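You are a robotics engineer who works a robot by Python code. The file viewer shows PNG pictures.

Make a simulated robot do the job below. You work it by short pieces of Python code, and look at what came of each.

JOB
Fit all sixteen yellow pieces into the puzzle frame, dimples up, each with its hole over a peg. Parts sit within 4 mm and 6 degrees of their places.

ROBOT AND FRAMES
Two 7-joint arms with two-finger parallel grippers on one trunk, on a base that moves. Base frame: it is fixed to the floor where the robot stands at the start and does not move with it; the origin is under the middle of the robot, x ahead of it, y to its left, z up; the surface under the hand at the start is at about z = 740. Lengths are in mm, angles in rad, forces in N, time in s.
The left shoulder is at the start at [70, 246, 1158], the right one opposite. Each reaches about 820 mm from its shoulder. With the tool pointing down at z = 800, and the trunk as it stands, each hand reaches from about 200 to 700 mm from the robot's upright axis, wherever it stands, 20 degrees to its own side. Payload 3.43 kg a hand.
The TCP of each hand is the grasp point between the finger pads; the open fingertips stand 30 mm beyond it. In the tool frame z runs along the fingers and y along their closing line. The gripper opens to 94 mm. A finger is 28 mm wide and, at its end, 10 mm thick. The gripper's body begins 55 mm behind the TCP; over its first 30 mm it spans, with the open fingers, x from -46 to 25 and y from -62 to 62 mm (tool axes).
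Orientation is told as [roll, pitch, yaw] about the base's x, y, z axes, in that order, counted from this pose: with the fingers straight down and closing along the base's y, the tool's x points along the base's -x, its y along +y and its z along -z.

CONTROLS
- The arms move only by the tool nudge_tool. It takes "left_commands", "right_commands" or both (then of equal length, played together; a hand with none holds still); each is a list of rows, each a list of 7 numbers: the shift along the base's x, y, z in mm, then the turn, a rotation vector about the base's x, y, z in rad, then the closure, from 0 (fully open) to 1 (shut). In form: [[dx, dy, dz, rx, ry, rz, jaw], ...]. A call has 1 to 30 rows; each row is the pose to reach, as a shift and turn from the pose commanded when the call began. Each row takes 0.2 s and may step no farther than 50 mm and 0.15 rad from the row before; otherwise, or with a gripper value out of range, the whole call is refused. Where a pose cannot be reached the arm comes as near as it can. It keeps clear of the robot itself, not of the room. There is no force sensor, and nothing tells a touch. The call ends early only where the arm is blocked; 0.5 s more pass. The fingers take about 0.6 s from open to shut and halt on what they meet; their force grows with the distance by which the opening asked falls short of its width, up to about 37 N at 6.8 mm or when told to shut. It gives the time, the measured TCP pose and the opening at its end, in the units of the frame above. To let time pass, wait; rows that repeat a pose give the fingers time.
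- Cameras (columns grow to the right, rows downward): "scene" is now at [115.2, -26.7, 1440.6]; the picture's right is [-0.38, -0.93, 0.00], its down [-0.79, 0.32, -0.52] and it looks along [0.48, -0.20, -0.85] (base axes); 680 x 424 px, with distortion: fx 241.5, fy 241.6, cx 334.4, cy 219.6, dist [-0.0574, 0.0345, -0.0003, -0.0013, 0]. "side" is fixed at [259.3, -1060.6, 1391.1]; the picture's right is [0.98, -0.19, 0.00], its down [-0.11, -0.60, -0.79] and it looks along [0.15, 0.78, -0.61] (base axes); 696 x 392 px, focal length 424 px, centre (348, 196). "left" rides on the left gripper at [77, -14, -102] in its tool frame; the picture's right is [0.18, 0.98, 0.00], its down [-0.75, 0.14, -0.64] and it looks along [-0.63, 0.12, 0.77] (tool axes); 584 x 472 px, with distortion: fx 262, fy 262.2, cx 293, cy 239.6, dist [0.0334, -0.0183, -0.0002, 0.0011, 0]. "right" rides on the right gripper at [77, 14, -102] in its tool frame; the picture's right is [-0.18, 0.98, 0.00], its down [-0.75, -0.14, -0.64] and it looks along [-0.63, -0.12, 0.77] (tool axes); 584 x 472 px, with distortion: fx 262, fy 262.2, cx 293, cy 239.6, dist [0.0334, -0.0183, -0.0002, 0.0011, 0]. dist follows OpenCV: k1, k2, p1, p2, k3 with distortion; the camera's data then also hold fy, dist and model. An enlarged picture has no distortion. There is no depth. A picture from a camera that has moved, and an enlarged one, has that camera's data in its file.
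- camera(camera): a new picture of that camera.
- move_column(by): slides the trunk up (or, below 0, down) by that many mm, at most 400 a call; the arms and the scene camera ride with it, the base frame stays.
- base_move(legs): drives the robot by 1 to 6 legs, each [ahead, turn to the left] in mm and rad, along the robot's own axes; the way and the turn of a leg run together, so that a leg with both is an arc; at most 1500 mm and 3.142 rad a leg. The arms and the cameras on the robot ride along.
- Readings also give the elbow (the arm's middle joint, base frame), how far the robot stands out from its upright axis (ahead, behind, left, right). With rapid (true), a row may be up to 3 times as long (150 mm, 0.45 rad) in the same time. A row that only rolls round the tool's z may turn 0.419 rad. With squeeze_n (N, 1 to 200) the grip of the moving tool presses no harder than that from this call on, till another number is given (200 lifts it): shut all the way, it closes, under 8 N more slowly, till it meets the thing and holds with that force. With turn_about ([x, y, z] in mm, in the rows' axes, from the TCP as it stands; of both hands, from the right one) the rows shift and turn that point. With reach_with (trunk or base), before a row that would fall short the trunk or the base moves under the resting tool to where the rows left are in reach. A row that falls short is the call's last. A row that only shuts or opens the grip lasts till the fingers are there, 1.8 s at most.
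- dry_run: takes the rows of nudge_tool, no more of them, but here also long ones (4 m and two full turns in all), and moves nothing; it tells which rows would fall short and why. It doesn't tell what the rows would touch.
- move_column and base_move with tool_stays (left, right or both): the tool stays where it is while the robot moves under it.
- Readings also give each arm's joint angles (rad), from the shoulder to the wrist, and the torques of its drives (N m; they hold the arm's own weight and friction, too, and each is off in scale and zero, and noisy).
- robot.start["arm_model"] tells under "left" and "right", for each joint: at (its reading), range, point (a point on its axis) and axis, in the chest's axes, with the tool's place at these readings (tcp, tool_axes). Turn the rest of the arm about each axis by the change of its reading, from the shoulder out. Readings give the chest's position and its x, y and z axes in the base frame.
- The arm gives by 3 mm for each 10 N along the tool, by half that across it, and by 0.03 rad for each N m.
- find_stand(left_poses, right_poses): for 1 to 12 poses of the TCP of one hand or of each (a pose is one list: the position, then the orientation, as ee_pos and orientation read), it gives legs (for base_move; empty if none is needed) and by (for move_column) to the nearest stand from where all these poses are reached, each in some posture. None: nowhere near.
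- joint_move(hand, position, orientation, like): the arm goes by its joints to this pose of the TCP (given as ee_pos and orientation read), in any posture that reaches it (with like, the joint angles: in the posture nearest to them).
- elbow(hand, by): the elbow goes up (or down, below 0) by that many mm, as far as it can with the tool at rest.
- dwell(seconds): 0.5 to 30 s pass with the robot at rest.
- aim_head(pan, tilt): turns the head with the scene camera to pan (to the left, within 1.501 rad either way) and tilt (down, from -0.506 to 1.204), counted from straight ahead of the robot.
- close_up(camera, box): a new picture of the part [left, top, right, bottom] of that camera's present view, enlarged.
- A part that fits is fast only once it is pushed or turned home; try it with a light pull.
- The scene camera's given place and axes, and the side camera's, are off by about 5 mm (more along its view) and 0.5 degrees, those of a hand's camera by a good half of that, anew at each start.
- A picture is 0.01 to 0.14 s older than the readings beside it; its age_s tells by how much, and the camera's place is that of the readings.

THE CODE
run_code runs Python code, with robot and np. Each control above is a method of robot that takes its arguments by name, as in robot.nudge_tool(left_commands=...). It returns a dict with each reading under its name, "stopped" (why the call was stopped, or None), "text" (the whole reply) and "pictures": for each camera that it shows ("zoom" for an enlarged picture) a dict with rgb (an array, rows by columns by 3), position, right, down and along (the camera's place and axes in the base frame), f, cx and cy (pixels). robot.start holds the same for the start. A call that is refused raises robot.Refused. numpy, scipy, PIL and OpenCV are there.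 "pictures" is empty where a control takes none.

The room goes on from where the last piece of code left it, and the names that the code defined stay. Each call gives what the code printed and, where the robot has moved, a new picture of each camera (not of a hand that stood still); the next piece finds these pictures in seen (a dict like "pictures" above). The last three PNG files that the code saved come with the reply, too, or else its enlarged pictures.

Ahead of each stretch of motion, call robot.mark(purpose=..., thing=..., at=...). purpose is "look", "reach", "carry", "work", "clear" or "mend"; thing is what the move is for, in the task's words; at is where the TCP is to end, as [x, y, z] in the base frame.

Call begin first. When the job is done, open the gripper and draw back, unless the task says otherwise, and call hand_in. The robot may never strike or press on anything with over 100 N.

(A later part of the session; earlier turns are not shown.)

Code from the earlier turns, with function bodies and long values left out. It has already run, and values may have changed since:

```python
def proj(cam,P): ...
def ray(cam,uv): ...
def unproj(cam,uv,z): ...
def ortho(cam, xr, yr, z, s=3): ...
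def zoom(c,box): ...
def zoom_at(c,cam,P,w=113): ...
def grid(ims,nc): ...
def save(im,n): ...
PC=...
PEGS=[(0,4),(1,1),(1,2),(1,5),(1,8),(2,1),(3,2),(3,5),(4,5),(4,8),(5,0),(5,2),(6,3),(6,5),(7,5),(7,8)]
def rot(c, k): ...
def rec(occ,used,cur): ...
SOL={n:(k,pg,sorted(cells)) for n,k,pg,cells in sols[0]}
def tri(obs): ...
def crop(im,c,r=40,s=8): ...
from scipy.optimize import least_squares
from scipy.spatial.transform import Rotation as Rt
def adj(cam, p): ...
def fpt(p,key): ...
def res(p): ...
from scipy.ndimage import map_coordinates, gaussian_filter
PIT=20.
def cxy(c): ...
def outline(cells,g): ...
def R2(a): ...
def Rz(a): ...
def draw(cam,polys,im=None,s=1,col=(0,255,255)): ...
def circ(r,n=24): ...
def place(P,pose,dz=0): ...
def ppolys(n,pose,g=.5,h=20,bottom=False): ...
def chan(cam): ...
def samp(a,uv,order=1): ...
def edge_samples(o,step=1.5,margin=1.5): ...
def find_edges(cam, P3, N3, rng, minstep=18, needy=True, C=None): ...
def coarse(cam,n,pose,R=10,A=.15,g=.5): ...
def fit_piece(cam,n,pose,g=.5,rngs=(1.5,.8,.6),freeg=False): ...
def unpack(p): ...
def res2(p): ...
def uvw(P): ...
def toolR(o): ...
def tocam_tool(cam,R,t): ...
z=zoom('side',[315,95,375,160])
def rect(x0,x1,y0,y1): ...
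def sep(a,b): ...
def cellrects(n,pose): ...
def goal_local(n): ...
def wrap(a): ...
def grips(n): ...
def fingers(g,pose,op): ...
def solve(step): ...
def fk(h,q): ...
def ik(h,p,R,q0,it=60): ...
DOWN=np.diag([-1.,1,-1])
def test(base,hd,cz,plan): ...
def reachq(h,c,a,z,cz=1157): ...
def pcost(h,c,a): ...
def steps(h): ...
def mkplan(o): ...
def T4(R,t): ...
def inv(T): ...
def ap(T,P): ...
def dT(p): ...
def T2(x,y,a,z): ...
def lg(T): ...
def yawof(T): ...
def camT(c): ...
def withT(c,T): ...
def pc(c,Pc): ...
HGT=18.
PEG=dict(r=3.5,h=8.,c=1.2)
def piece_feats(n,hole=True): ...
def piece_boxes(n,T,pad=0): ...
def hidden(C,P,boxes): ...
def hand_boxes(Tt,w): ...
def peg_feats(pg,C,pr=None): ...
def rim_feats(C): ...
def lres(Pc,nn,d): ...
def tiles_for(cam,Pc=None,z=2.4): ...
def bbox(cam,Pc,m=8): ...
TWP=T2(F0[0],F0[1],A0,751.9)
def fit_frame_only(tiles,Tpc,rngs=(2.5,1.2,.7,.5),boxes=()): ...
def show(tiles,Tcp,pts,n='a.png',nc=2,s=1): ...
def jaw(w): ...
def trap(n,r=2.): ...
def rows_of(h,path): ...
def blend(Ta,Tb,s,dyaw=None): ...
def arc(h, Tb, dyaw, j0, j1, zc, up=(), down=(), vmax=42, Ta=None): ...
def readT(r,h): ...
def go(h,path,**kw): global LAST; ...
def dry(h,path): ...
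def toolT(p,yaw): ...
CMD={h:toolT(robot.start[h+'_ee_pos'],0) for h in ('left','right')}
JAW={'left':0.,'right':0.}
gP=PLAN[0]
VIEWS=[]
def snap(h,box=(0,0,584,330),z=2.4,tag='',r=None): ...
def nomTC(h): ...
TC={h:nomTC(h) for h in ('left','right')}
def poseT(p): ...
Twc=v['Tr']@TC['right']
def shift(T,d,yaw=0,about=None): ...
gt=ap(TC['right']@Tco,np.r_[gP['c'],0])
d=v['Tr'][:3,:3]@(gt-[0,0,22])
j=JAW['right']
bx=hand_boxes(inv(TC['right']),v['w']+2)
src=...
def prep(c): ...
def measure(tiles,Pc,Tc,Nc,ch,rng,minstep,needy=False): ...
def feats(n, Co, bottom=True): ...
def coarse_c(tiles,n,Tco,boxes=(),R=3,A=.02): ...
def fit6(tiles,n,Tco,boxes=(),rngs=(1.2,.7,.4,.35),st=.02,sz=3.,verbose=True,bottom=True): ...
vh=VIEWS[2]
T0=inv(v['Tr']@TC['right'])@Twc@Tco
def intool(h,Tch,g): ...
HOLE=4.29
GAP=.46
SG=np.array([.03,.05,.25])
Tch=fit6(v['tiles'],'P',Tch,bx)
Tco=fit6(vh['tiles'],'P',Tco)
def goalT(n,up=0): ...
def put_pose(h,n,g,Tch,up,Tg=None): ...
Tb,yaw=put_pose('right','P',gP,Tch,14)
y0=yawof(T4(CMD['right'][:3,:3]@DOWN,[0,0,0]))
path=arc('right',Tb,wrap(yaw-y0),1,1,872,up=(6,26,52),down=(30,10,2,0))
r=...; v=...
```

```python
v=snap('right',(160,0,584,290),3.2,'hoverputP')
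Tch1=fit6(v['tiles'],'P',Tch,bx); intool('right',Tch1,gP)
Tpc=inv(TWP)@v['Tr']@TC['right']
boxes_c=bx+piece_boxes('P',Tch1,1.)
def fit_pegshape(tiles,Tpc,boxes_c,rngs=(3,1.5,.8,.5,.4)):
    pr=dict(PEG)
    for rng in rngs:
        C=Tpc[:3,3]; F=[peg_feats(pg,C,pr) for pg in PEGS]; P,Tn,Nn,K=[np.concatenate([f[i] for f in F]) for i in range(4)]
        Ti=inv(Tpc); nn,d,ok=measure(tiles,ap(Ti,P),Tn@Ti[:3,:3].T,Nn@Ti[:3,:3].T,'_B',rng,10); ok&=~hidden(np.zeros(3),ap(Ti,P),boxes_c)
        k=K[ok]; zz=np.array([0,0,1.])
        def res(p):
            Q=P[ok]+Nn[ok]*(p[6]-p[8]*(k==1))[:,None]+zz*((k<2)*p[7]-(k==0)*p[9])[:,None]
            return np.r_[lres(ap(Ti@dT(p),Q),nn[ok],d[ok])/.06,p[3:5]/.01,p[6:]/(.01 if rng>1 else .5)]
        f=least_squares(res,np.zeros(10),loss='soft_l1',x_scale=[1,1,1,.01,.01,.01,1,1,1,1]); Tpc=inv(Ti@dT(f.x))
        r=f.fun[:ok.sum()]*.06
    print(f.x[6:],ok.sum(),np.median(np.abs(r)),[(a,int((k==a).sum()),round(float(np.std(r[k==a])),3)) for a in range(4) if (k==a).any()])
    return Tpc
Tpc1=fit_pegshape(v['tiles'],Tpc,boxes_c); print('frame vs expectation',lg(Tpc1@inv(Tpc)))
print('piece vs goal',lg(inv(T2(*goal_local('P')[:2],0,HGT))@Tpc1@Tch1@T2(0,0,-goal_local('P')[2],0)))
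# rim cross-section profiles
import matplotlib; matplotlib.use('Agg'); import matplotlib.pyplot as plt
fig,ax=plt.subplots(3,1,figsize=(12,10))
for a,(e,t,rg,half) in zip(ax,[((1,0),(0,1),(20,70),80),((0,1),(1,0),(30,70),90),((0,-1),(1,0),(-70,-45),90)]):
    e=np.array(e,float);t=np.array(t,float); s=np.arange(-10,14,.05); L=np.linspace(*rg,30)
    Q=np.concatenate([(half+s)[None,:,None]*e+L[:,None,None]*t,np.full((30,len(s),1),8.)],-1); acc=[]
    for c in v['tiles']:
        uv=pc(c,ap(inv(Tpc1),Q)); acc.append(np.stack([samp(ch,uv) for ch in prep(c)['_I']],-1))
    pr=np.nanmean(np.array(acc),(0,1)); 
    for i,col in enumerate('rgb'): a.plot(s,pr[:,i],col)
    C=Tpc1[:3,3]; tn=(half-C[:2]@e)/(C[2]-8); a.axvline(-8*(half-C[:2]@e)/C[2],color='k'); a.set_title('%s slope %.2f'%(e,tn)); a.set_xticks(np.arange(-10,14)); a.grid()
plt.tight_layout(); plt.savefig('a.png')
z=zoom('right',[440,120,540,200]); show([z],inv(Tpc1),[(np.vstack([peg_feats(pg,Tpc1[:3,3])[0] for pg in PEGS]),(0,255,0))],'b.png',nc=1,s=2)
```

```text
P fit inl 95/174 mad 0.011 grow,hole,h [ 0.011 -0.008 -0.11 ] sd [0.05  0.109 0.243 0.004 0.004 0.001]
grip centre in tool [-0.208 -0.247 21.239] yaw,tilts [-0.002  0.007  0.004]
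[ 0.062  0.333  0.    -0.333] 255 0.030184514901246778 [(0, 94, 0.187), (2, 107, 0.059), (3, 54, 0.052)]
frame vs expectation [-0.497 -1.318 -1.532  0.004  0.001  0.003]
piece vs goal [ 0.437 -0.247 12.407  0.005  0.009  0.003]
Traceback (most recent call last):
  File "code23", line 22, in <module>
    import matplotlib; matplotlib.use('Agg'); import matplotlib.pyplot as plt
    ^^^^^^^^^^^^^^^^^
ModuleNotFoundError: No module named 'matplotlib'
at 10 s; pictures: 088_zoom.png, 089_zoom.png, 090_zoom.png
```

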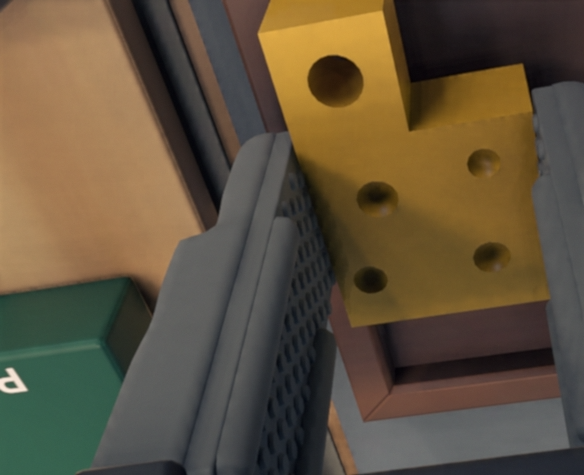

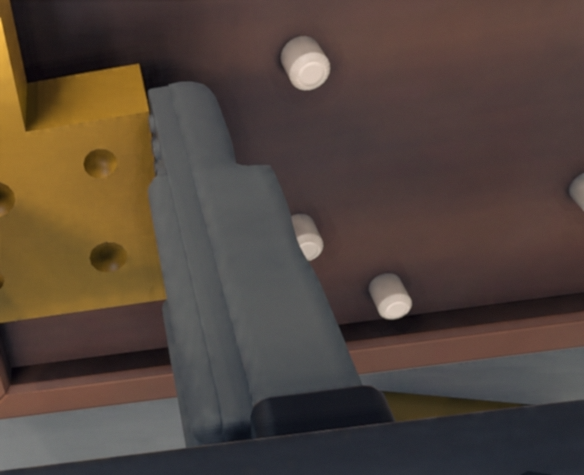

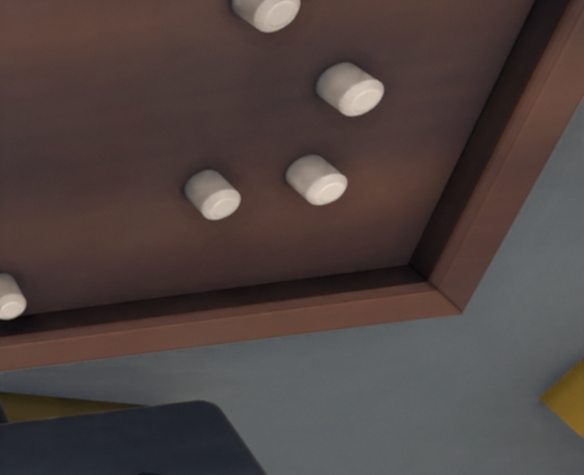

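```python
PEG=dict(r=3.56,h=9.,c=2.)
def peg_feats(pg,C,pr=None):
    pr=pr or PEG; r,h,cf=pr['r'],pr['h'],pr['c']
    c=np.array([(3.5-pg[0])*PIT,(4-pg[1])*PIT]); d=c-C[:2]; D=np.linalg.norm(d); a0=np.arctan2(d[1],d[0]); tn=D/(C[2]-h)
    P=[];Tn=[];Nn=[];K=[]
    for a in np.linspace(-np.pi,np.pi,24,endpoint=False):
        e=np.array([np.cos(a+a0),np.sin(a+a0),0]); sl=(D*np.cos(a)+r)/(C[2]-h)
        if abs(sl)<.04 and tn>.25: continue
        if sl>0: ph=np.arctan(sl); rr,z,k=r-cf+cf*np.cos(ph),h-cf+cf*np.sin(ph),0
        else: rr,z,k=r,0,2
        P.append(np.r_[c,z]+rr*e); Tn.append([-e[1],e[0],0]); Nn.append(e); K.append(k)
    if tn>.25:
        for s in (1,-1):
            a=a0+s*(np.pi/2+np.arcsin(min(r/D,1))); e=np.array([np.cos(a),np.sin(a),0])
            for z in (2,3.5,5): P.append(np.r_[c,z]+r*e); Tn.append([0,0,1]); Nn.append(e); K.append(3)
    return np.array(P),np.array(Tn,float),np.array(Nn),np.array(K)
def fit_pegshape(tiles,Tpc,boxes_c,rngs=(1.,.6,.4,.4)):
    pr=dict(PEG)
    for rng in rngs:
        C=Tpc[:3,3]
        def allf(pr): F=[peg_feats(pg,C,pr) for pg in PEGS]; return [np.concatenate([f[i] for f in F]) for i in range(4)]
        P,Tn,Nn,K=allf(pr); J=[(allf(dict(pr,**{k:pr[k]+1e-5}))[0]-P)/1e-5 for k in 'rhc']
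        Ti=inv(Tpc); nn,d,ok=measure(tiles,ap(Ti,P),Tn@Ti[:3,:3].T,Nn@Ti[:3,:3].T,'_B',rng,10); ok&=~hidden(np.zeros(3),ap(Ti,P),boxes_c); k=K[ok]
        def res(p): return np.r_[lres(ap(Ti@dT(p),(P+sum(j*x for j,x in zip(J,p[6:])))[ok]),nn[ok],d[ok])/.05,p[3:5]/.01,p[6:]/1.]
        f=least_squares(res,np.zeros(9),loss='soft_l1',x_scale=[1,1,1,.01,.01,.01,1,1,1]); Tpc=inv(Ti@dT(f.x)); r=f.fun[:ok.sum()]*.05
        pr={kk:pr[kk]+x for kk,x in zip('rhc',f.x[6:])}
    print(pr,ok.sum(),np.median(np.abs(r)),[(a,int((k==a).sum()),round(float(np.std(r[k==a])),3)) for a in range(4) if (k==a).any()],np.sqrt(np.diag(np.linalg.inv(f.jac.T@f.jac))))
    return Tpc,pr
Tpc1,pr=fit_pegshape(v['tiles'],Tpc1,boxes_c); PEG=pr
def vsgoal(n,Tpo): g=goal_local(n); E=inv(T2(g[0],g[1],0,HGT))@Tpo@T2(0,0,-g[2],0); return lg(E)
print('piece vs goal',vsgoal('P',Tpc1@Tch1))
from scipy.signal import find_peaks
def rimprof(tiles,Tpc,spec):
  for e,t,rg,half in spec:
    e=np.array(e,float);t=np.array(t,float); s=np.arange(-12,14,.02); L=np.linspace(*rg,30)
    Q=np.concatenate([(half+s)[None,:,None]*e+L[:,None,None]*t,np.full((30,len(s),1),8.)],-1); acc=[]
    for c in tiles:
        uv=pc(c,ap(inv(Tpc),Q)); acc.append(np.stack([samp(ch,uv) for ch in prep(c)['_I']],-1))
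    pr=np.nanmean(np.array(acc),(0,1)); g=np.nan_to_num(np.linalg.norm(pr[16:]-pr[:-16],axis=1)); pk,_=find_peaks(g,height=1.5,distance=15)
    C=Tpc[:3,3]; tn=(half-C[:2]@e)/(C[2]-8)
    print(e,'slope %.3f floor edge would be at %.2f'%(tn,-8*(half-C[:2]@e)/C[2]),[(round(s[i+8],2),round(g[i],1)) for i in pk])
rimprof(v['tiles'],Tpc1,[((1,0),(0,1),(20,70),80),((0,1),(1,0),(30,70),90),((0,-1),(1,0),(-70,-45),90)])
z=zoom('right',[440,120,540,200]); show([z],inv(Tpc1),[(np.vstack([peg_feats(pg,Tpc1[:3,3])[0] for pg in PEGS]),(0,255,0))],'b.png',nc=1,s=2)
```

```text
{'r': np.float64(3.5520227386989025), 'h': np.float64(7.739892036124031), 'c': np.float64(0.1879185973396074)} 260 0.02922156100429711 [(0, 97, 0.031), (2, 109, 0.056), (3, 54, 0.053)] [0.008 0.009 0.03  0.    0.    0.    0.007 0.116 0.18 ]
piece vs goal [ 0.443 -0.232 12.495  0.004  0.009  0.003]
[1. 0.] slope 0.978 floor edge would be at -7.42 [(np.float64(-9.2), np.float32(1.9)), (np.float64(-7.28), np.float32(13.3)), (np.float64(-6.36), np.float32(1.7)), (np.float64(-5.04), np.float32(1.5)), (np.float64(-1.42), np.float32(17.7)), (np.float64(1.52), np.float32(10.8)), (np.float64(2.44), np.float32(2.8)), (np.float64(9.76), np.float32(10.8))]
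[0. 1.] slope 1.004 floor edge would be at -7.61 [(np.float64(-9.86), np.float32(1.9)), (np.float64(-9.12), np.float32(1.8)), (np.float64(-7.5), np.float32(21.6)), (np.float64(-6.8), np.float32(3.5)), (np.float64(-5.72), np.float32(1.5)), (np.float64(-1.46), np.float32(19.8)), (np.float64(1.06), np.float32(2.3)), (np.float64(1.64), np.float32(7.1)), (np.float64(2.36), np.float32(1.7)), (np.float64(9.72), np.float32(23.6))]
[ 0. -1.] slope 0.231 floor edge would be at -1.75 [(np.float64(-11.68), np.float32(2.7)), (np.float64(-11.22), np.float32(2.4)), (np.float64(-8.9), np.float32(1.9)), (np.float64(-7.54), np.float32(3.5)), (np.float64(-6.94), np.float32(5.3)), (np.float64(-6.56), np.float32(8.0)), (np.float64(-4.62), np.float32(4.4)), (np.float64(-2.72), np.float32(24.9)), (np.float64(-1.54), np.float32(23.5)), (np.float64(-1.0), np.float32(10.6)), (np.float64(0.04), np.float32(25.5)), (np.float64(1.14), np.float32(7.0)), (np.float64(2.1), np.float32(35.1)), (np.float64(9.5), np.float32(30.0)), (np.float64(10.16), np.float32(20.2)), (np.float64(11.34), np.float32(2.2)), (np.float64(12.86), np.float32(1.8))]
at 10 s; pictures: b.png
```

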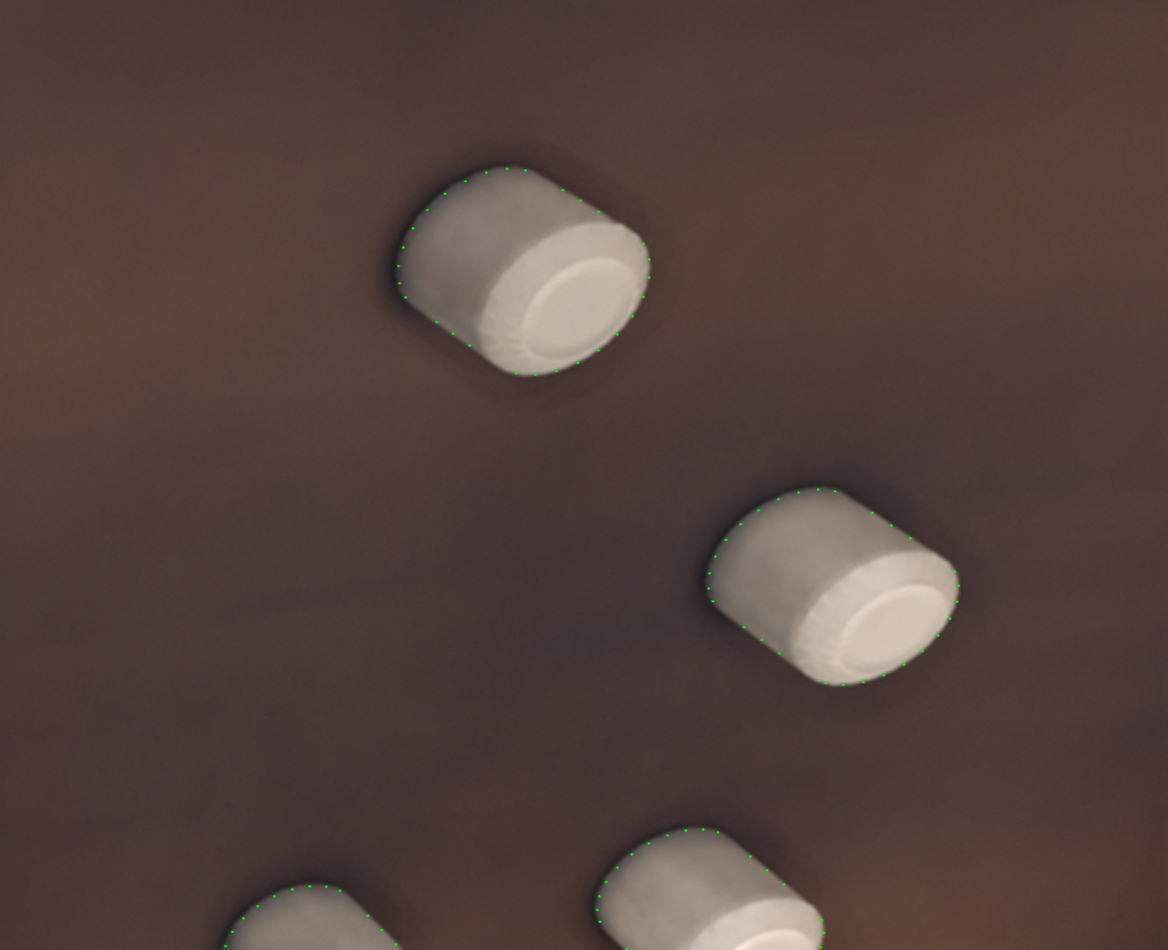

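```python
src=r'''
def rim_feats(C):
    P=[];Tn=[];Nn=[];K=[]
    for k,(e,a,b) in enumerate((([1,0],80,90),([0,1],90,80),([-1,0],80,90),([0,-1],90,80))):
        e=np.array(e,float); t=np.array([-e[1],e[0]]); sl=(a-C[:2]@e)/C[2]; L=[]
        if sl>-.02: L.append((9.98-.25*min(abs(sl),1)*0,7.75,b+6,0))
        if sl>.3: L+=[(.12,0,b-3,1),(.06,6.5,b-3,2)]
        for m,z,bb,kk in L:
            for s in np.arange(-bb,bb+.1,4):
                P.append(np.r_[e*(a+m)+t*s,z]); Tn.append(np.r_[t,0]); Nn.append(np.r_[e,0]); K.append(kk)
    return np.array(P),np.array(Tn),np.array(Nn),np.array(K)
PLACED={}   # name -> [du,dv,dyaw] of the hole from its nominal place
def placedT(n,e=None):
    g=goal_local(n); e=PLACED[n] if e is None else e
    return T2(g[0]+e[0],g[1]+e[1],g[2]+e[2],HGT)
def fit_scene(tiles,Tpc,boxes_c,rngs=(2.5,1.2,.6,.4,.35),loose=(),verbose=True,sp=.1,st=.01):
    pl=list(PLACED); E0={n:np.array(PLACED[n],float) for n in pl}; E={n:E0[n].copy() for n in pl}; Ti0=inv(Tpc); p=np.zeros(6+3*len(pl))
    free=[pg for pg in PEGS if pg not in [SOL[n][1] for n in pl]]
    pri=np.concatenate([np.array([1,1,1/35])*(.7 if n in loose else sp) for n in pl]) if pl else np.zeros(0)
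    for rng in rngs:
        Ti=Ti0@dT(p); C=inv(Ti)[:3,3]; R=Ti[:3,:3].T; G=[]
        occ={n:piece_boxes(n,placedT(n,E[n]),.3) for n in pl}; allocc=sum(occ.values(),[])
        def add(P,Tn,Nn,ch,ms,sg,idx,ob,rg,kind):
            vis=~hidden(np.zeros(3),ap(Ti,P),boxes_c)
            if ob: vis&=~hidden(C,P,ob)
            if not vis.any(): return
            P,Tn,Nn,kind=P[vis],Tn[vis],Nn[vis],kind[vis]
            nn,d,ok=measure(tiles,ap(Ti,P),Tn@R,Nn@R,ch,rg,ms)
            if ok.any(): G.append((P[ok],nn[ok],d[ok],np.full(ok.sum(),sg),np.full(ok.sum(),idx),kind[ok]))
        if free:
            F=[peg_feats(pg,C) for pg in free]; P,Tn,Nn,K=[np.concatenate([f[i] for f in F]) for i in range(4)]
            wall=[(np.eye(4),np.array(a,float),np.array(b,float)) for a,b in (([80,-100,0],[90,100,8]),([-90,-100,0],[-80,100,8]),([-90,90,0],[90,100,8]),([-90,-100,0],[90,-90,8]))]
            add(P,Tn,Nn,'_B',10,.07,-1,allocc+wall,rng,K*0)
        P,Tn,Nn,K=rim_feats(C)
        m=K==0; add(P[m],Tn[m],Nn[m],'_W' if rng>1 else '_I',5,.15,-1,[(T,lo-.7,hi+.7) for T,lo,hi in allocc],rng,K[m]+1)
        if rng<1 and (~m).any(): m=~m; add(P[m],Tn[m],Nn[m],'_I',5,.15,-1,[(T,lo-.7,hi+.7) for T,lo,hi in allocc],rng,K[m]+1)
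        for i,n in enumerate(pl):
            T=placedT(n,E[n]); P,Tn,Nn,K=feats(n,ap(inv(T),C),False); r3=T[:3,:3].T
            add(ap(T,P),Tn@r3,Nn@r3,'_Y',5,.07,i,None,max(rng,1.0) if (n in loose and rng>.5) else rng,K+4)
        P,nn,d,sg,idx,kind=[np.concatenate([g[i] for g in G]) for i in range(6)]
        cen=np.array([placedT(n,E[n])[:3,3] for n in pl]+[np.zeros(3)])[idx]; e0=np.array([E[n]-E0[n] for n in pl]+[np.zeros(3)])
        def res(p):
            e=(np.vstack([p[6:].reshape(-1,3),np.zeros(3)])-e0)[idx]; Q=P.copy(); q=P-cen
            Q[:,0]+=e[:,0]-e[:,2]*q[:,1]; Q[:,1]+=e[:,1]+e[:,2]*q[:,0]
            return np.r_[lres(ap(Ti0@dT(p),Q),nn,d)/sg,p[3:5]/st,p[6:]/pri]
        for it in range(8):
            r=res(p); J=np.stack([(res(p+np.eye(len(p))[k]*1e-5)-r)/1e-5 for k in range(len(p))],1) if it in (0,3) else J
            w=np.ones(len(r)); sc=max(1.5,rng/.07*.5*(.55**it)); w[:len(P)]=1/(1+(r[:len(P)]/sc)**2); Hh=J.T@(J*w[:,None]); p=p-np.linalg.solve(Hh,J.T@(w*r))
        E={n:E0[n]+p[6+3*i:9+3*i] for i,n in enumerate(pl)}
    r=res(p)[:len(P)]*sg; sd=np.sqrt(np.diag(np.linalg.inv(Hh)))
    if verbose: print('scene inl %d/%d'%((np.abs(r)<.2).sum(),len(r)),'kinds',[(int(k),int((kind==k).sum()),round(float(np.median(r[kind==k])),2),round(float(np.median(np.abs(r[kind==k]))),2)) for k in np.unique(kind)],'sd',np.round(sd[:6],3))
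    cnt={n:int(((idx==i)&(np.abs(r)<.15)).sum()) for i,n in enumerate(pl)}
    return inv(Ti0@dT(p)),E,cnt
'''
open('lib4.py','w').write(src); exec(src)
Tpc1,_,_=fit_scene(v['tiles'],Tpc1,boxes_c,rngs=(.8,.4,.35)); v['Tpc']=Tpc1
print('piece vs goal',vsgoal('P',Tpc1@Tch1))
def corrected(h,n,Tpc,Tch,up,e=(0,0,0),tilt=.5):
    # command that brings the held piece to its goal (+e) at height up
    Tpo=Tpc@Tch; Tg=placedT(n,e).copy(); Tg[2,3]+=up
    m=np.r_[np.mean([cxy(c) for c in PC[n]],0),-HGT*.6]
    rv=Rt.from_matrix(Tg[:3,:3]@Tpo[:3,:3].T).as_rotvec(); rv[:2]*=tilt; Rm=Rt.from_rotvec(rv).as_matrix()
    tcp=(Tpc@inv(TC[h]))[:3,3]; new=ap(Tg,m)+Rm@(tcp-ap(Tpo,m)); W=TWP[:3,:3]
    return T4(W@Rm@W.T@CMD[h][:3,:3],CMD[h][:3,3]+W@(new-tcp))
def lower(h,Tb,hs,j=1.):
    out=[]
    for d in hs: T=Tb.copy(); T[2,3]+=d; out.append((T,j))
    return out
Tb=corrected('right','P',Tpc1,Tch1,1.5); print(Tb[:3,3]-CMD['right'][:3,3],Rt.from_matrix(Tb[:3,:3]@CMD['right'][:3,:3].T).as_rotvec())
Tt_prev=Tpc1@inv(TC['right']); C_prev=CMD['right'].copy()
r=go('right',lower('right',Tb,(10,8,5,2,0)))
v=snap('right',(160,0,584,290),3.2,'lowP')
Tch2=fit6(v['tiles'],'P',Tch1,bx,bottom=False); intool('right',Tch2,gP)
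Tpc0=inv(TWP)@CMD['right']@inv(C_prev)@TWP@Tpc1
Tpc2,_,_=fit_scene(v['tiles'],Tpc0,boxes_c); v['Tpc']=Tpc2
print('hand vs aim',(Tpc2@inv(TC['right']))[:3,3]-(Tpc0@inv(TC['right']))[:3,3],lg(Tpc2@inv(Tpc0))[3:])
print('piece vs goal',vsgoal('P',Tpc2@Tch2),vsgoal('P',Tpc2@Tch1))
save(zoom('right',[190,90,390,252])['rgb'],'a.png')
```

```text
scene inl 308/329 kinds [(0, 260, -0.01, 0.03), (1, 32, -0.05, 0.22), (2, 20, 0.01, 0.02), (3, 17, 0.0, 0.02)] sd [0.009 0.01  0.023 0.    0.    0.   ]
piece vs goal [ 0.45  -0.232 12.459  0.005  0.009  0.003]
[ -0.366   0.34  -10.78 ] [-0.004 -0.003 -0.003]
t 11.8 rows 5 at [429.6, -224.8, 794.2] read-cmd [ 0.952  1.091  0.063  0.    -0.    -0.004] w 38.4 q [2.194, -0.044, 0.04, 1.958, 0.01, -0.265, 0.564]
P fit inl 70/149 mad 0.011 grow,hole,h [ 0.007 -0.015  0.   ] sd [0.056 0.124 0.27  0.005 0.004 0.002]
grip centre in tool [-0.147 -0.249 21.211] yaw,tilts [-0.003  0.011  0.003]
scene inl 290/291 kinds [(0, 240, -0.01, 0.03), (1, 27, -0.17, 0.17), (2, 13, 0.01, 0.01), (3, 11, 0.02, 0.02)] sd [0.009 0.011 0.023 0.    0.    0.   ]
hand vs aim [ 0.662  0.001 -0.874] [ 0.002 -0.003 -0.005]
piece vs goal [ 0.654  0.166  0.768  0.004  0.006 -0.006] [ 0.727  0.138  0.63   0.005  0.002 -0.005]
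at 12 s; pictures: scene, right, side, a.png
```

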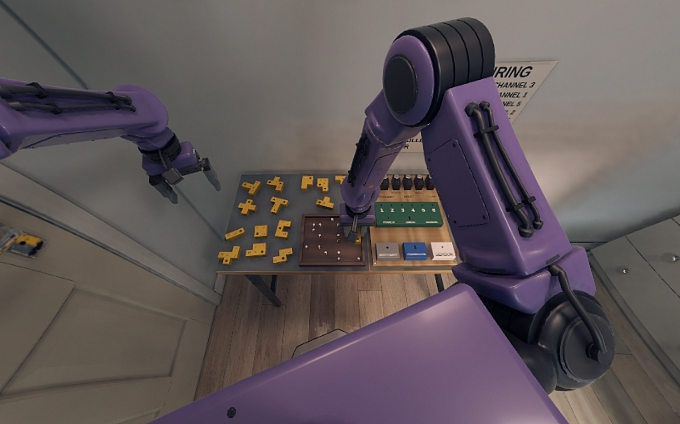

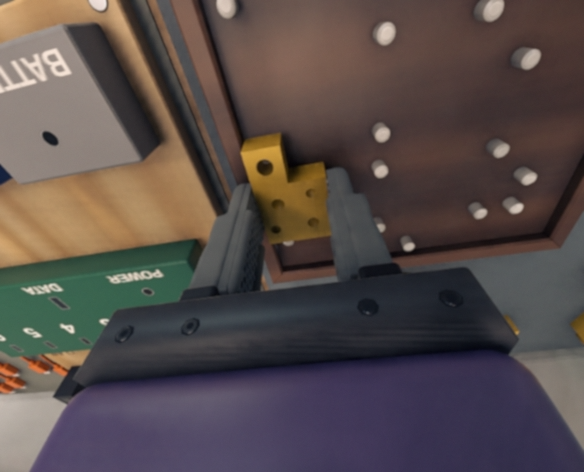

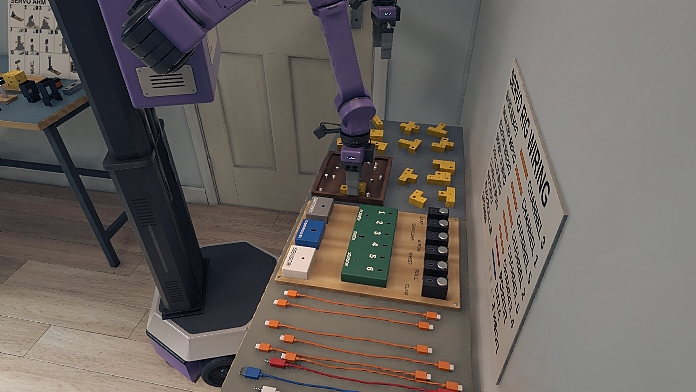

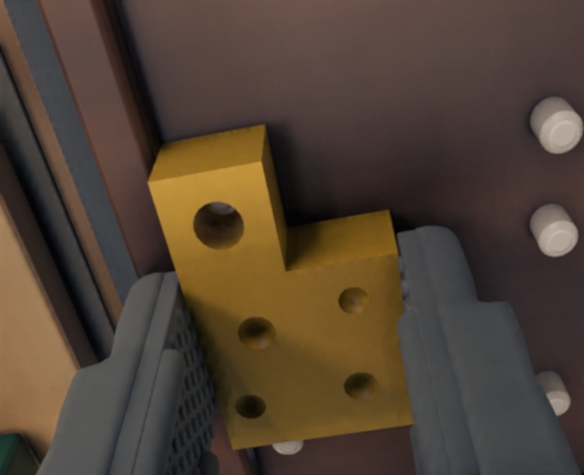

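```python
v=snap('right',(160,0,584,290),3.2,'lowP2')
Tch3=fit6(v['tiles'],'P',Tch1,bx,bottom=False); intool('right',Tch3,gP)
Tpc3,_,_=fit_scene(v['tiles'],Tpc2,boxes_c,rngs=(1.,.5,.35)); v['Tpc']=Tpc3
print('piece vs goal',vsgoal('P',Tpc3@Tch3),vsgoal('P',Tpc3@Tch1))
for V in VIEWS[-4:]:
    print(V['tag'],np.round(V['Tg'][:3,3],2),[tuple(t['position']) for t in V['tiles'][::4]],[t['age_s'] for t in V['tiles'][::4]])
    if 'Tpc' in V:
        Tt=TWP@V['Tpc']@inv(TC['right']); p,R,_,_=fk('right',V['q']); print('  seen',Tt[:3,3],Rt.from_matrix(Tt[:3,:3]@DOWN).as_rotvec(),'fk',p+[.8,-1,1157],Rt.from_matrix(R@DOWN).as_rotvec(),'cmd',V['cmd'][:3,3],Rt.from_matrix(V['cmd'][:3,:3]@DOWN).as_rotvec())
```

```text
P fit inl 71/149 mad 0.011 grow,hole,h [ 0.006 -0.014  0.   ] sd [0.056 0.125 0.27  0.005 0.004 0.002]
grip centre in tool [-0.144 -0.252 21.209] yaw,tilts [-0.004  0.011  0.003]
scene inl 289/291 kinds [(0, 240, -0.01, 0.03), (1, 27, -0.17, 0.17), (2, 13, 0.01, 0.01), (3, 11, 0.01, 0.01)] sd [0.009 0.011 0.023 0.    0.    0.   ]
piece vs goal [ 0.645  0.168  0.785  0.004  0.006 -0.006] [ 0.724  0.138  0.634  0.005  0.002 -0.005]
hoverputP [ 363.9 -183.5  906.8] [(np.float64(363.9), np.float64(-183.5), np.float64(906.8)), (np.float64(363.9), np.float64(-183.5), np.float64(906.8))] [0.047, 0.047]
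hoverputP [ 363.9 -183.5  906.8] [(np.float64(363.9), np.float64(-183.5), np.float64(906.8)), (np.float64(363.9), np.float64(-183.5), np.float64(906.8)), (np.float64(363.9), np.float64(-183.5), np.float64(906.8))] [0.047, 0.047, 0.047]
  seen [ 429.295 -226.487  803.422] [ 0.001  0.003 -0.373] fk [ 429.947 -225.977  804.507] [-0.003  0.001 -0.375] cmd [ 429.014 -226.231  804.917] [ 0.     0.    -0.376]
lowP [ 364.  -182.4  894.3] [(np.float64(364.0), np.float64(-182.4), np.float64(894.3)), (np.float64(364.0), np.float64(-182.4), np.float64(894.3)), (np.float64(364.0), np.float64(-182.4), np.float64(894.3))] [0.034, 0.034, 0.034]
  seen [ 429.549 -226.397  791.77 ] [-0.    -0.005 -0.381] fk [ 430.657 -225.997  793.57 ] [-0.004 -0.008 -0.383] cmd [ 428.648 -225.891  794.137] [-0.003 -0.004 -0.379]
lowP2 [ 364.  -182.4  894.3] [(np.float64(364.0), np.float64(-182.4), np.float64(894.3)), (np.float64(364.0), np.float64(-182.4), np.float64(894.3)), (np.float64(364.0), np.float64(-182.4), np.float64(894.3))] [0.034, 0.034, 0.034]
  seen [ 429.545 -226.395  791.775] [-0.    -0.005 -0.381] fk [ 430.657 -225.997  793.57 ] [-0.004 -0.008 -0.383] cmd [ 428.648 -225.891  794.137] [-0.003 -0.004 -0.379]
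at 12 s; pictures: 110_zoom.png, 111_zoom.png, 112_zoom.png
```

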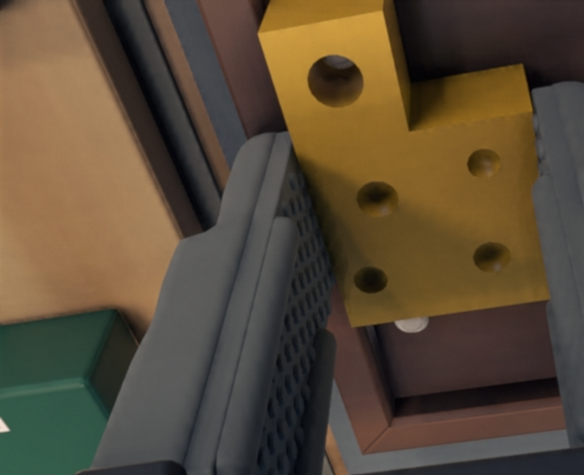

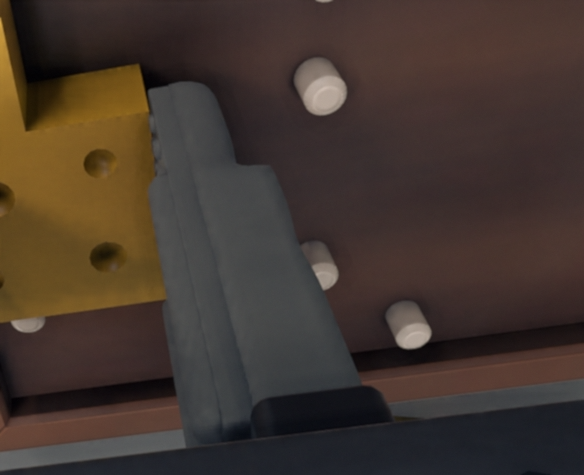

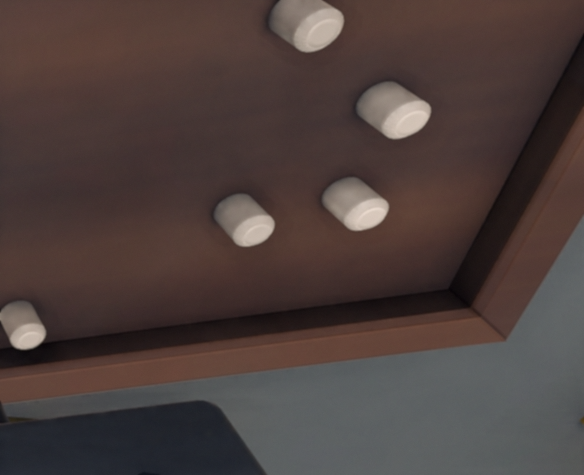

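```python
Tb=corrected('right','P',Tpc3,Tch3,0.2,tilt=0); print(Tb[:3,3]-CMD['right'][:3,3],Rt.from_matrix(Tb[:3,:3]@CMD['right'][:3,:3].T).as_rotvec())
C_prev=CMD['right'].copy()
r=go('right',lower('right',Tb,(0.3,0)))
v=snap('right',(160,0,584,290),3.2,'lowP3')
Tch4=fit6(v['tiles'],'P',Tch1,bx,bottom=False); intool('right',Tch4,gP)
Tpc0=inv(TWP)@CMD['right']@inv(C_prev)@TWP@Tpc3
Tpc4,_,_=fit_scene(v['tiles'],Tpc0,boxes_c); v['Tpc']=Tpc4
print('hand vs aim',(Tpc4@inv(TC['right']))[:3,3]-(Tpc0@inv(TC['right']))[:3,3],lg(Tpc4@inv(Tpc0))[3:])
print('piece vs goal',vsgoal('P',Tpc4@Tch4),vsgoal('P',Tpc4@Tch1))
save(zoom('right',[190,90,390,252])['rgb'],'a.png')
```

```text
[-0.615  0.187 -0.46 ] [ 0.    -0.     0.006]
t 12.3 rows 2 at [428.4, -224.2, 793.0] read-cmd [ 0.367  1.504 -0.678 -0.002 -0.002 -0.003] w 38.4 q [2.194, -0.044, 0.042, 1.962, 0.005, -0.262, 0.559]
P fit inl 71/149 mad 0.012 grow,hole,h [-0.001 -0.014  0.   ] sd [0.056 0.124 0.269 0.005 0.004 0.002]
grip centre in tool [-0.098 -0.229 21.096] yaw,tilts [-0.004  0.011  0.003]
scene inl 286/287 kinds [(0, 235, -0.01, 0.03), (1, 27, -0.17, 0.17), (2, 14, 0.01, 0.01), (3, 11, 0.01, 0.01)] sd [0.009 0.01  0.022 0.    0.    0.   ]
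hand vs aim [-0.663 -0.043  0.153] [-0.     0.001  0.003]
piece vs goal [-0.62  -0.122  0.592  0.004  0.007  0.003] [-0.495 -0.174  0.341  0.004  0.002  0.004]
at 12 s; pictures: scene, side, a.png
```

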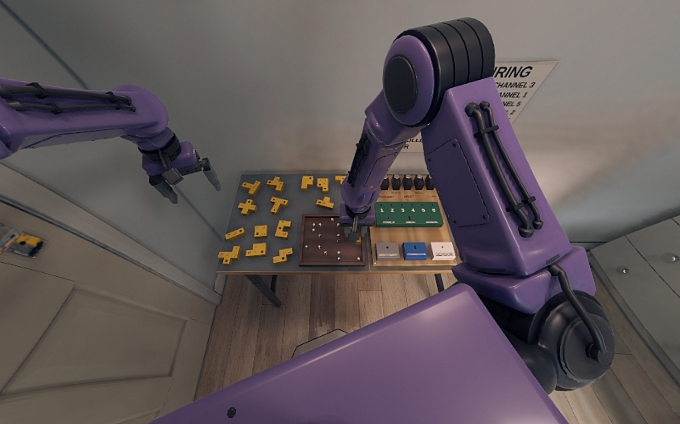

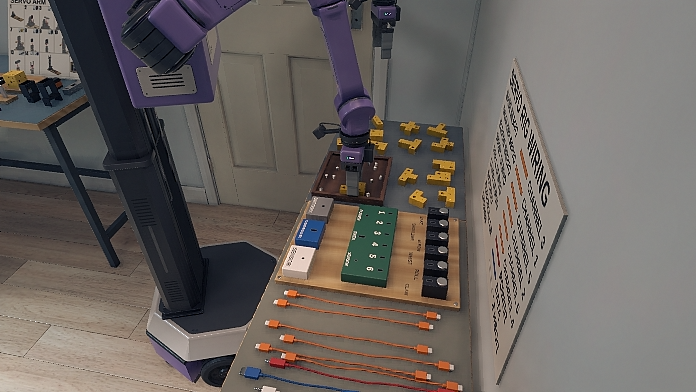

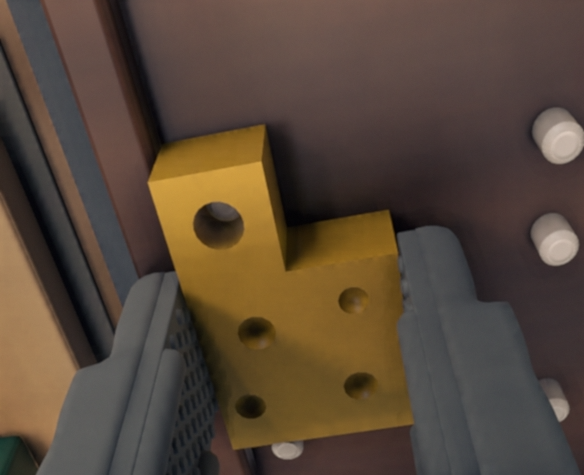

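```python
v=snap('right',(160,0,584,290),3.2,'lowP4')
Tch5=fit6(v['tiles'],'P',Tch1,bx,bottom=False); intool('right',Tch5,gP)
Tpc5,_,_=fit_scene(v['tiles'],Tpc4,boxes_c,rngs=(1.,.5,.35)); v['Tpc']=Tpc5
print('piece vs goal',vsgoal('P',Tpc5@Tch5),vsgoal('P',Tpc5@Tch1))
for V in VIEWS[-4:]:
    print(V['tag'],[tuple(t['position'].tolist()) for t in V['tiles'][::4]])
    Tt=TWP@V['Tpc']@inv(TC['right']); p,R,_,_=fk('right',V['q']); print('  seen',Tt[:3,3],Rt.from_matrix(Tt[:3,:3]@DOWN).as_rotvec(),'fk',p+[.8,-1,1157],Rt.from_matrix(R@DOWN).as_rotvec(),'cmd',V['cmd'][:3,3],Rt.from_matrix(V['cmd'][:3,:3]@DOWN).as_rotvec())
print(LAST['text']); save(zoom('side',[300,145,416,210])['rgb'],'a.png')
```

```text
P fit inl 71/149 mad 0.013 grow,hole,h [-0.001 -0.013  0.   ] sd [0.056 0.124 0.269 0.005 0.004 0.002]
grip centre in tool [-0.102 -0.23  21.1  ] yaw,tilts [-0.003  0.01   0.003]
scene inl 286/287 kinds [(0, 235, -0.01, 0.03), (1, 27, -0.17, 0.17), (2, 14, 0.01, 0.01), (3, 11, 0.02, 0.02)] sd [0.009 0.01  0.022 0.    0.    0.   ]
piece vs goal [-0.615 -0.125  0.582  0.003  0.006  0.003] [-0.495 -0.175  0.343  0.004  0.002  0.004]
lowP [(364.0, -182.4, 894.3), (364.0, -182.4, 894.3), (364.0, -182.4, 894.3)]
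  seen [ 429.549 -226.397  791.77 ] [-0.    -0.005 -0.381] fk [ 430.657 -225.997  793.57 ] [-0.004 -0.008 -0.383] cmd [ 428.648 -225.891  794.137] [-0.003 -0.004 -0.379]
lowP2 [(364.0, -182.4, 894.3), (364.0, -182.4, 894.3), (364.0, -182.4, 894.3)]
  seen [ 429.545 -226.395  791.775] [-0.    -0.005 -0.381] fk [ 430.657 -225.997  793.57 ] [-0.004 -0.008 -0.383] cmd [ 428.648 -225.891  794.137] [-0.003 -0.004 -0.379]
lowP3 [(363.5, -182.1, 895.0), (363.5, -182.1, 895.0), (363.5, -182.1, 895.0)]
  seen [ 428.301 -225.997  791.468] [-0.    -0.004 -0.372] fk [ 429.08  -225.228  793.148] [-0.004 -0.006 -0.374] cmd [ 428.033 -225.704  793.678] [-0.003 -0.004 -0.373]
lowP4 [(363.5, -182.1, 895.0), (363.5, -182.1, 895.0), (363.5, -182.1, 895.0)]
  seen [ 428.301 -225.997  791.47 ] [-0.    -0.004 -0.372] fk [ 429.08  -225.228  793.148] [-0.004 -0.006 -0.374] cmd [ 428.033 -225.704  793.678] [-0.003 -0.004 -0.373]
t: 12.3
left_ee_pos: [583.4, 150.8, 998.2]
left_orientation: [-0.001, 0.002, 0.001]
left_grip_width: 94.0
left_joint angles: [2.36, -0.047, 0.222, 1.367, 0.178, -1.18, 0.592]
left_joint torques: [11.02, 3.86, 0.93, -6.86, -0.18, 0.15, 0.02]
left_elbow: [292.8, 224.6, 1342.7]
right_ee_pos: [428.4, -224.2, 793.0]
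right_orientation: [-0.004, -0.007, -0.376]
right_grip_width: 38.4
right_joint angles: [2.194, -0.044, 0.042, 1.962, 0.005, -0.262, 0.559]
right_joint torques: [14.75, 0.31, 0.08, -2.26, 0.06, 0.06, 0.04]
right_elbow: [323.4, -234.2, 1303.1]
right joints allow a turn about the tool's z of: [2.443, -4.712]
trunk travel left (down, up): [-738.0, 102.0]
robot x, y, heading: [2.4, 1.7, -0.0]
stands out: [641.0, 272.0, 309.0, 309.0]
chest position: [0.7, -0.9, 1157.3]
chest axes: [[1.0, 0.0, -0.0002], [0.0, 1.0, 0.0001], [0.0002, -0.0001, 1.0]]
head pan, tilt: [-0.389, 1.021]
at 12 s; pictures: a.png
```

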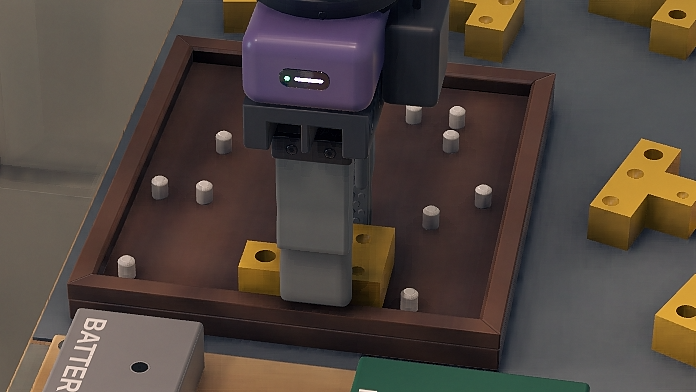

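```python
Tb=shift(CMD['right'],TWP[:3,:3]@np.array([.45,0,-.3]))
C_prev=CMD['right'].copy()
r=go('right',lower('right',Tb,(0,)))
v=snap('right',(160,0,584,290),3.2,'lowP5')
Tch6=fit6(v['tiles'],'P',Tch1,bx,bottom=False); intool('right',Tch6,gP)
Tpc0=inv(TWP)@CMD['right']@inv(C_prev)@TWP@Tpc5
Tpc6,_,_=fit_scene(v['tiles'],Tpc0,boxes_c); v['Tpc']=Tpc6
print('hand vs aim',(Tpc6@inv(TC['right']))[:3,3]-(Tpc0@inv(TC['right']))[:3,3],lg(Tpc6@inv(Tpc0))[3:])
print('piece vs goal',vsgoal('P',Tpc6@Tch6),vsgoal('P',Tpc6@Tch1))
```

```text
t 12.6 rows 1 at [428.4, -224.1, 793.1] read-cmd [-0.051  1.77  -0.278 -0.002 -0.002 -0.003] w 38.4 q [2.194, -0.044, 0.042, 1.962, 0.005, -0.262, 0.559]
P fit inl 71/149 mad 0.012 grow,hole,h [ 0.003 -0.017  0.   ] sd [0.056 0.125 0.272 0.005 0.004 0.002]
grip centre in tool [-0.134 -0.245 21.184] yaw,tilts [-0.004  0.011  0.003]
scene inl 286/288 kinds [(0, 235, -0.01, 0.03), (1, 27, -0.17, 0.17), (2, 14, 0.01, 0.02), (3, 12, -0.01, 0.03)] sd [0.009 0.01  0.022 0.    0.    0.   ]
hand vs aim [-0.467  0.094  0.426] [ 0. -0. -0.]
piece vs goal [-0.594 -0.037  0.627  0.003  0.006  0.003] [-0.505 -0.074  0.458  0.004  0.002  0.004]
at 13 s; pictures: scene, side, 142_zoom.png, 143_zoom.png, 144_zoom.png
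```

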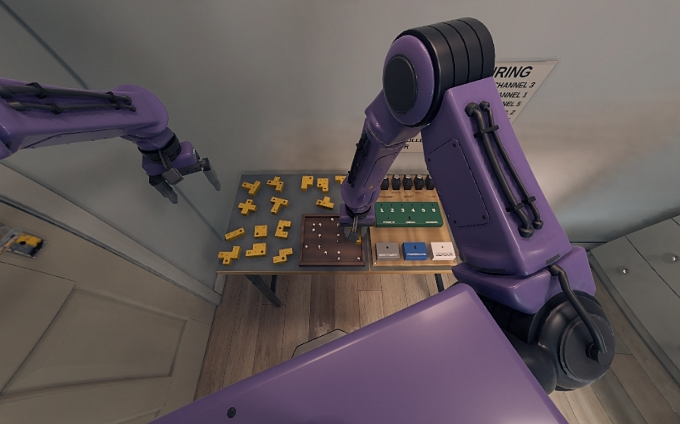

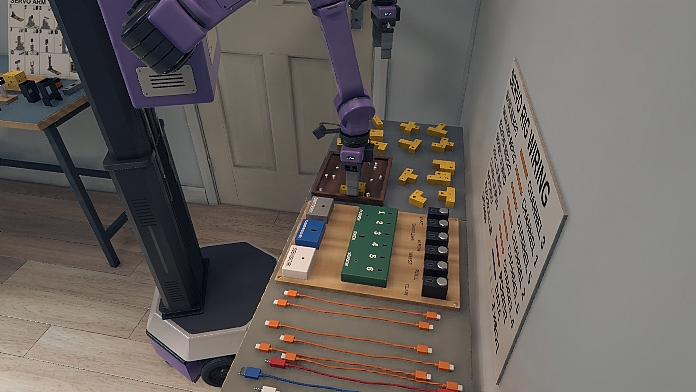

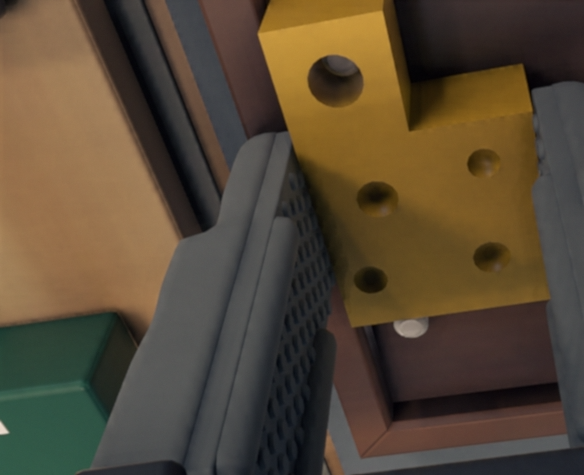

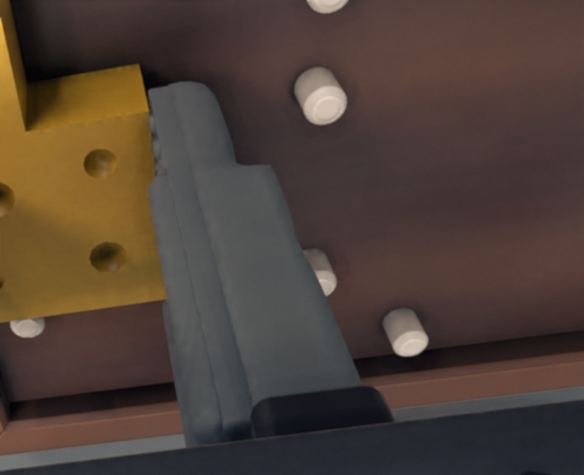

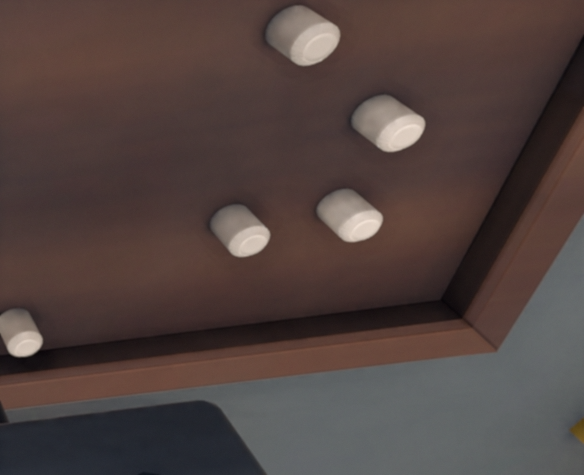

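```python
LAST=robot.dwell(seconds=0.8); print(LAST['t'],LAST['right_ee_pos'],LAST['right_joint angles'],LAST['chest position'])
v=snap('right',(160,0,584,290),3.2,'lowP6')
Tch7=fit6(v['tiles'],'P',Tch1,bx,bottom=False); intool('right',Tch7,gP)
Tpc7,_,_=fit_scene(v['tiles'],Tpc0,boxes_c); v['Tpc']=Tpc7
print('hand vs aim',(Tpc7@inv(TC['right']))[:3,3]-(Tpc0@inv(TC['right']))[:3,3],lg(Tpc7@inv(Tpc0))[3:])
print('piece vs goal',vsgoal('P',Tpc7@Tch7),vsgoal('P',Tpc7@Tch1))
save(v['tiles'][3]['rgb'],'a.png')
```

```text
13.4 [428.5, -224.2, 792.8] [2.192, -0.044, 0.042, 1.962, 0.005, -0.262, 0.559] [0.6, -0.9, 1157.3]
P fit inl 71/149 mad 0.013 grow,hole,h [-0.002 -0.013  0.   ] sd [0.055 0.123 0.266 0.005 0.004 0.002]
grip centre in tool [-0.099 -0.232 21.105] yaw,tilts [-0.004  0.011  0.003]
scene inl 282/287 kinds [(0, 235, -0.01, 0.03), (1, 27, -0.18, 0.18), (2, 14, 0.01, 0.01), (3, 11, 0.01, 0.01)] sd [0.009 0.01  0.022 0.    0.    0.   ]
hand vs aim [-0.387  0.054  0.134] [-0. -0. -0.]
piece vs goal [-0.553 -0.058  0.414  0.003  0.006  0.002] [-0.428 -0.11   0.166  0.004  0.002  0.004]
at 13 s; pictures: scene, side, a.png
```

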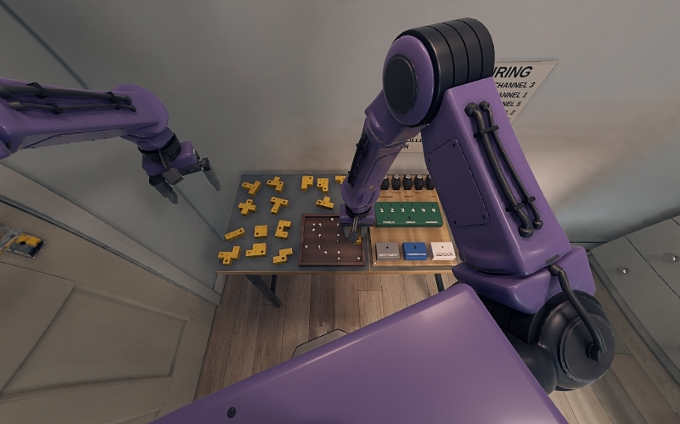

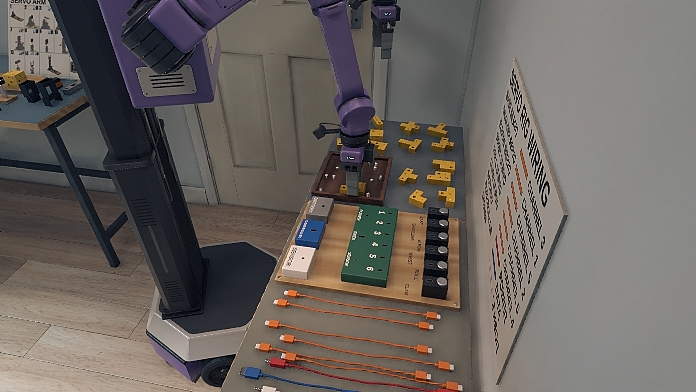

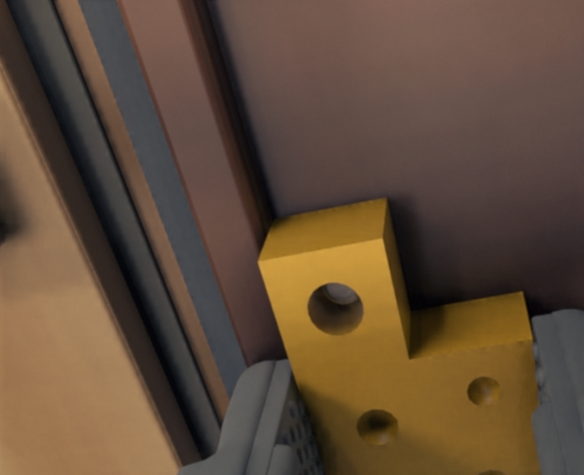

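```python
robot.mark(purpose='clear',thing='yellow piece in the puzzle frame',at=[330.,-310.,960.])
r=go('right',[(CMD['right'],jaw(46))])
v=snap('right',(160,0,584,290),3.2,'relP')
bx=hand_boxes(inv(TC['right']),v['w']+1)
Tco=fit6(v['tiles'],'P',Tch7,bx,bottom=False)
Tpc8,_,_=fit_scene(v['tiles'],Tpc7,bx+piece_boxes('P',Tco,1.),rngs=(1.,.5,.35)); v['Tpc']=Tpc8
e=vsgoal('P',Tpc8@Tco); print('free fit',e)
PLACED['P']=e[[0,1,5]]
Tpc8,E,cnt=fit_scene(v['tiles'],Tpc8,bx,rngs=(.7,.4,.35),loose=['P']); print(E,cnt); PLACED.update(E)
save(zoom('right',[190,90,390,252])['rgb'],'a.png')
```

```text
t 14.0 rows 1 at [428.7, -224.2, 792.7] read-cmd [ 0.249  1.67  -0.678 -0.002 -0.002 -0.003] w 45.7 q [2.192, -0.044, 0.042, 1.96, 0.005, -0.262, 0.559]
P fit inl 117/149 mad 0.014 grow,hole,h [-0.011 -0.002  0.   ] sd [0.034 0.08  0.165 0.003 0.004 0.001]
scene inl 283/285 kinds [(0, 233, -0.01, 0.03), (1, 27, -0.17, 0.17), (2, 14, 0.01, 0.01), (3, 11, 0.0, 0.01)] sd [0.009 0.011 0.023 0.    0.    0.   ]
free fit [-0.553 -0.062 -0.009 -0.002  0.007  0.003]
scene inl 379/392 kinds [(0, 233, -0.01, 0.03), (1, 27, -0.2, 0.2), (2, 14, 0.02, 0.02), (3, 11, 0.01, 0.01), (4, 87, 0.01, 0.02), (5, 20, -0.01, 0.02)] sd [0.009 0.01  0.019 0.    0.    0.   ]
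{'P': array([-0.523, -0.073,  0.003])} {'P': 107}
at 14 s; pictures: scene, right, side, a.png
```

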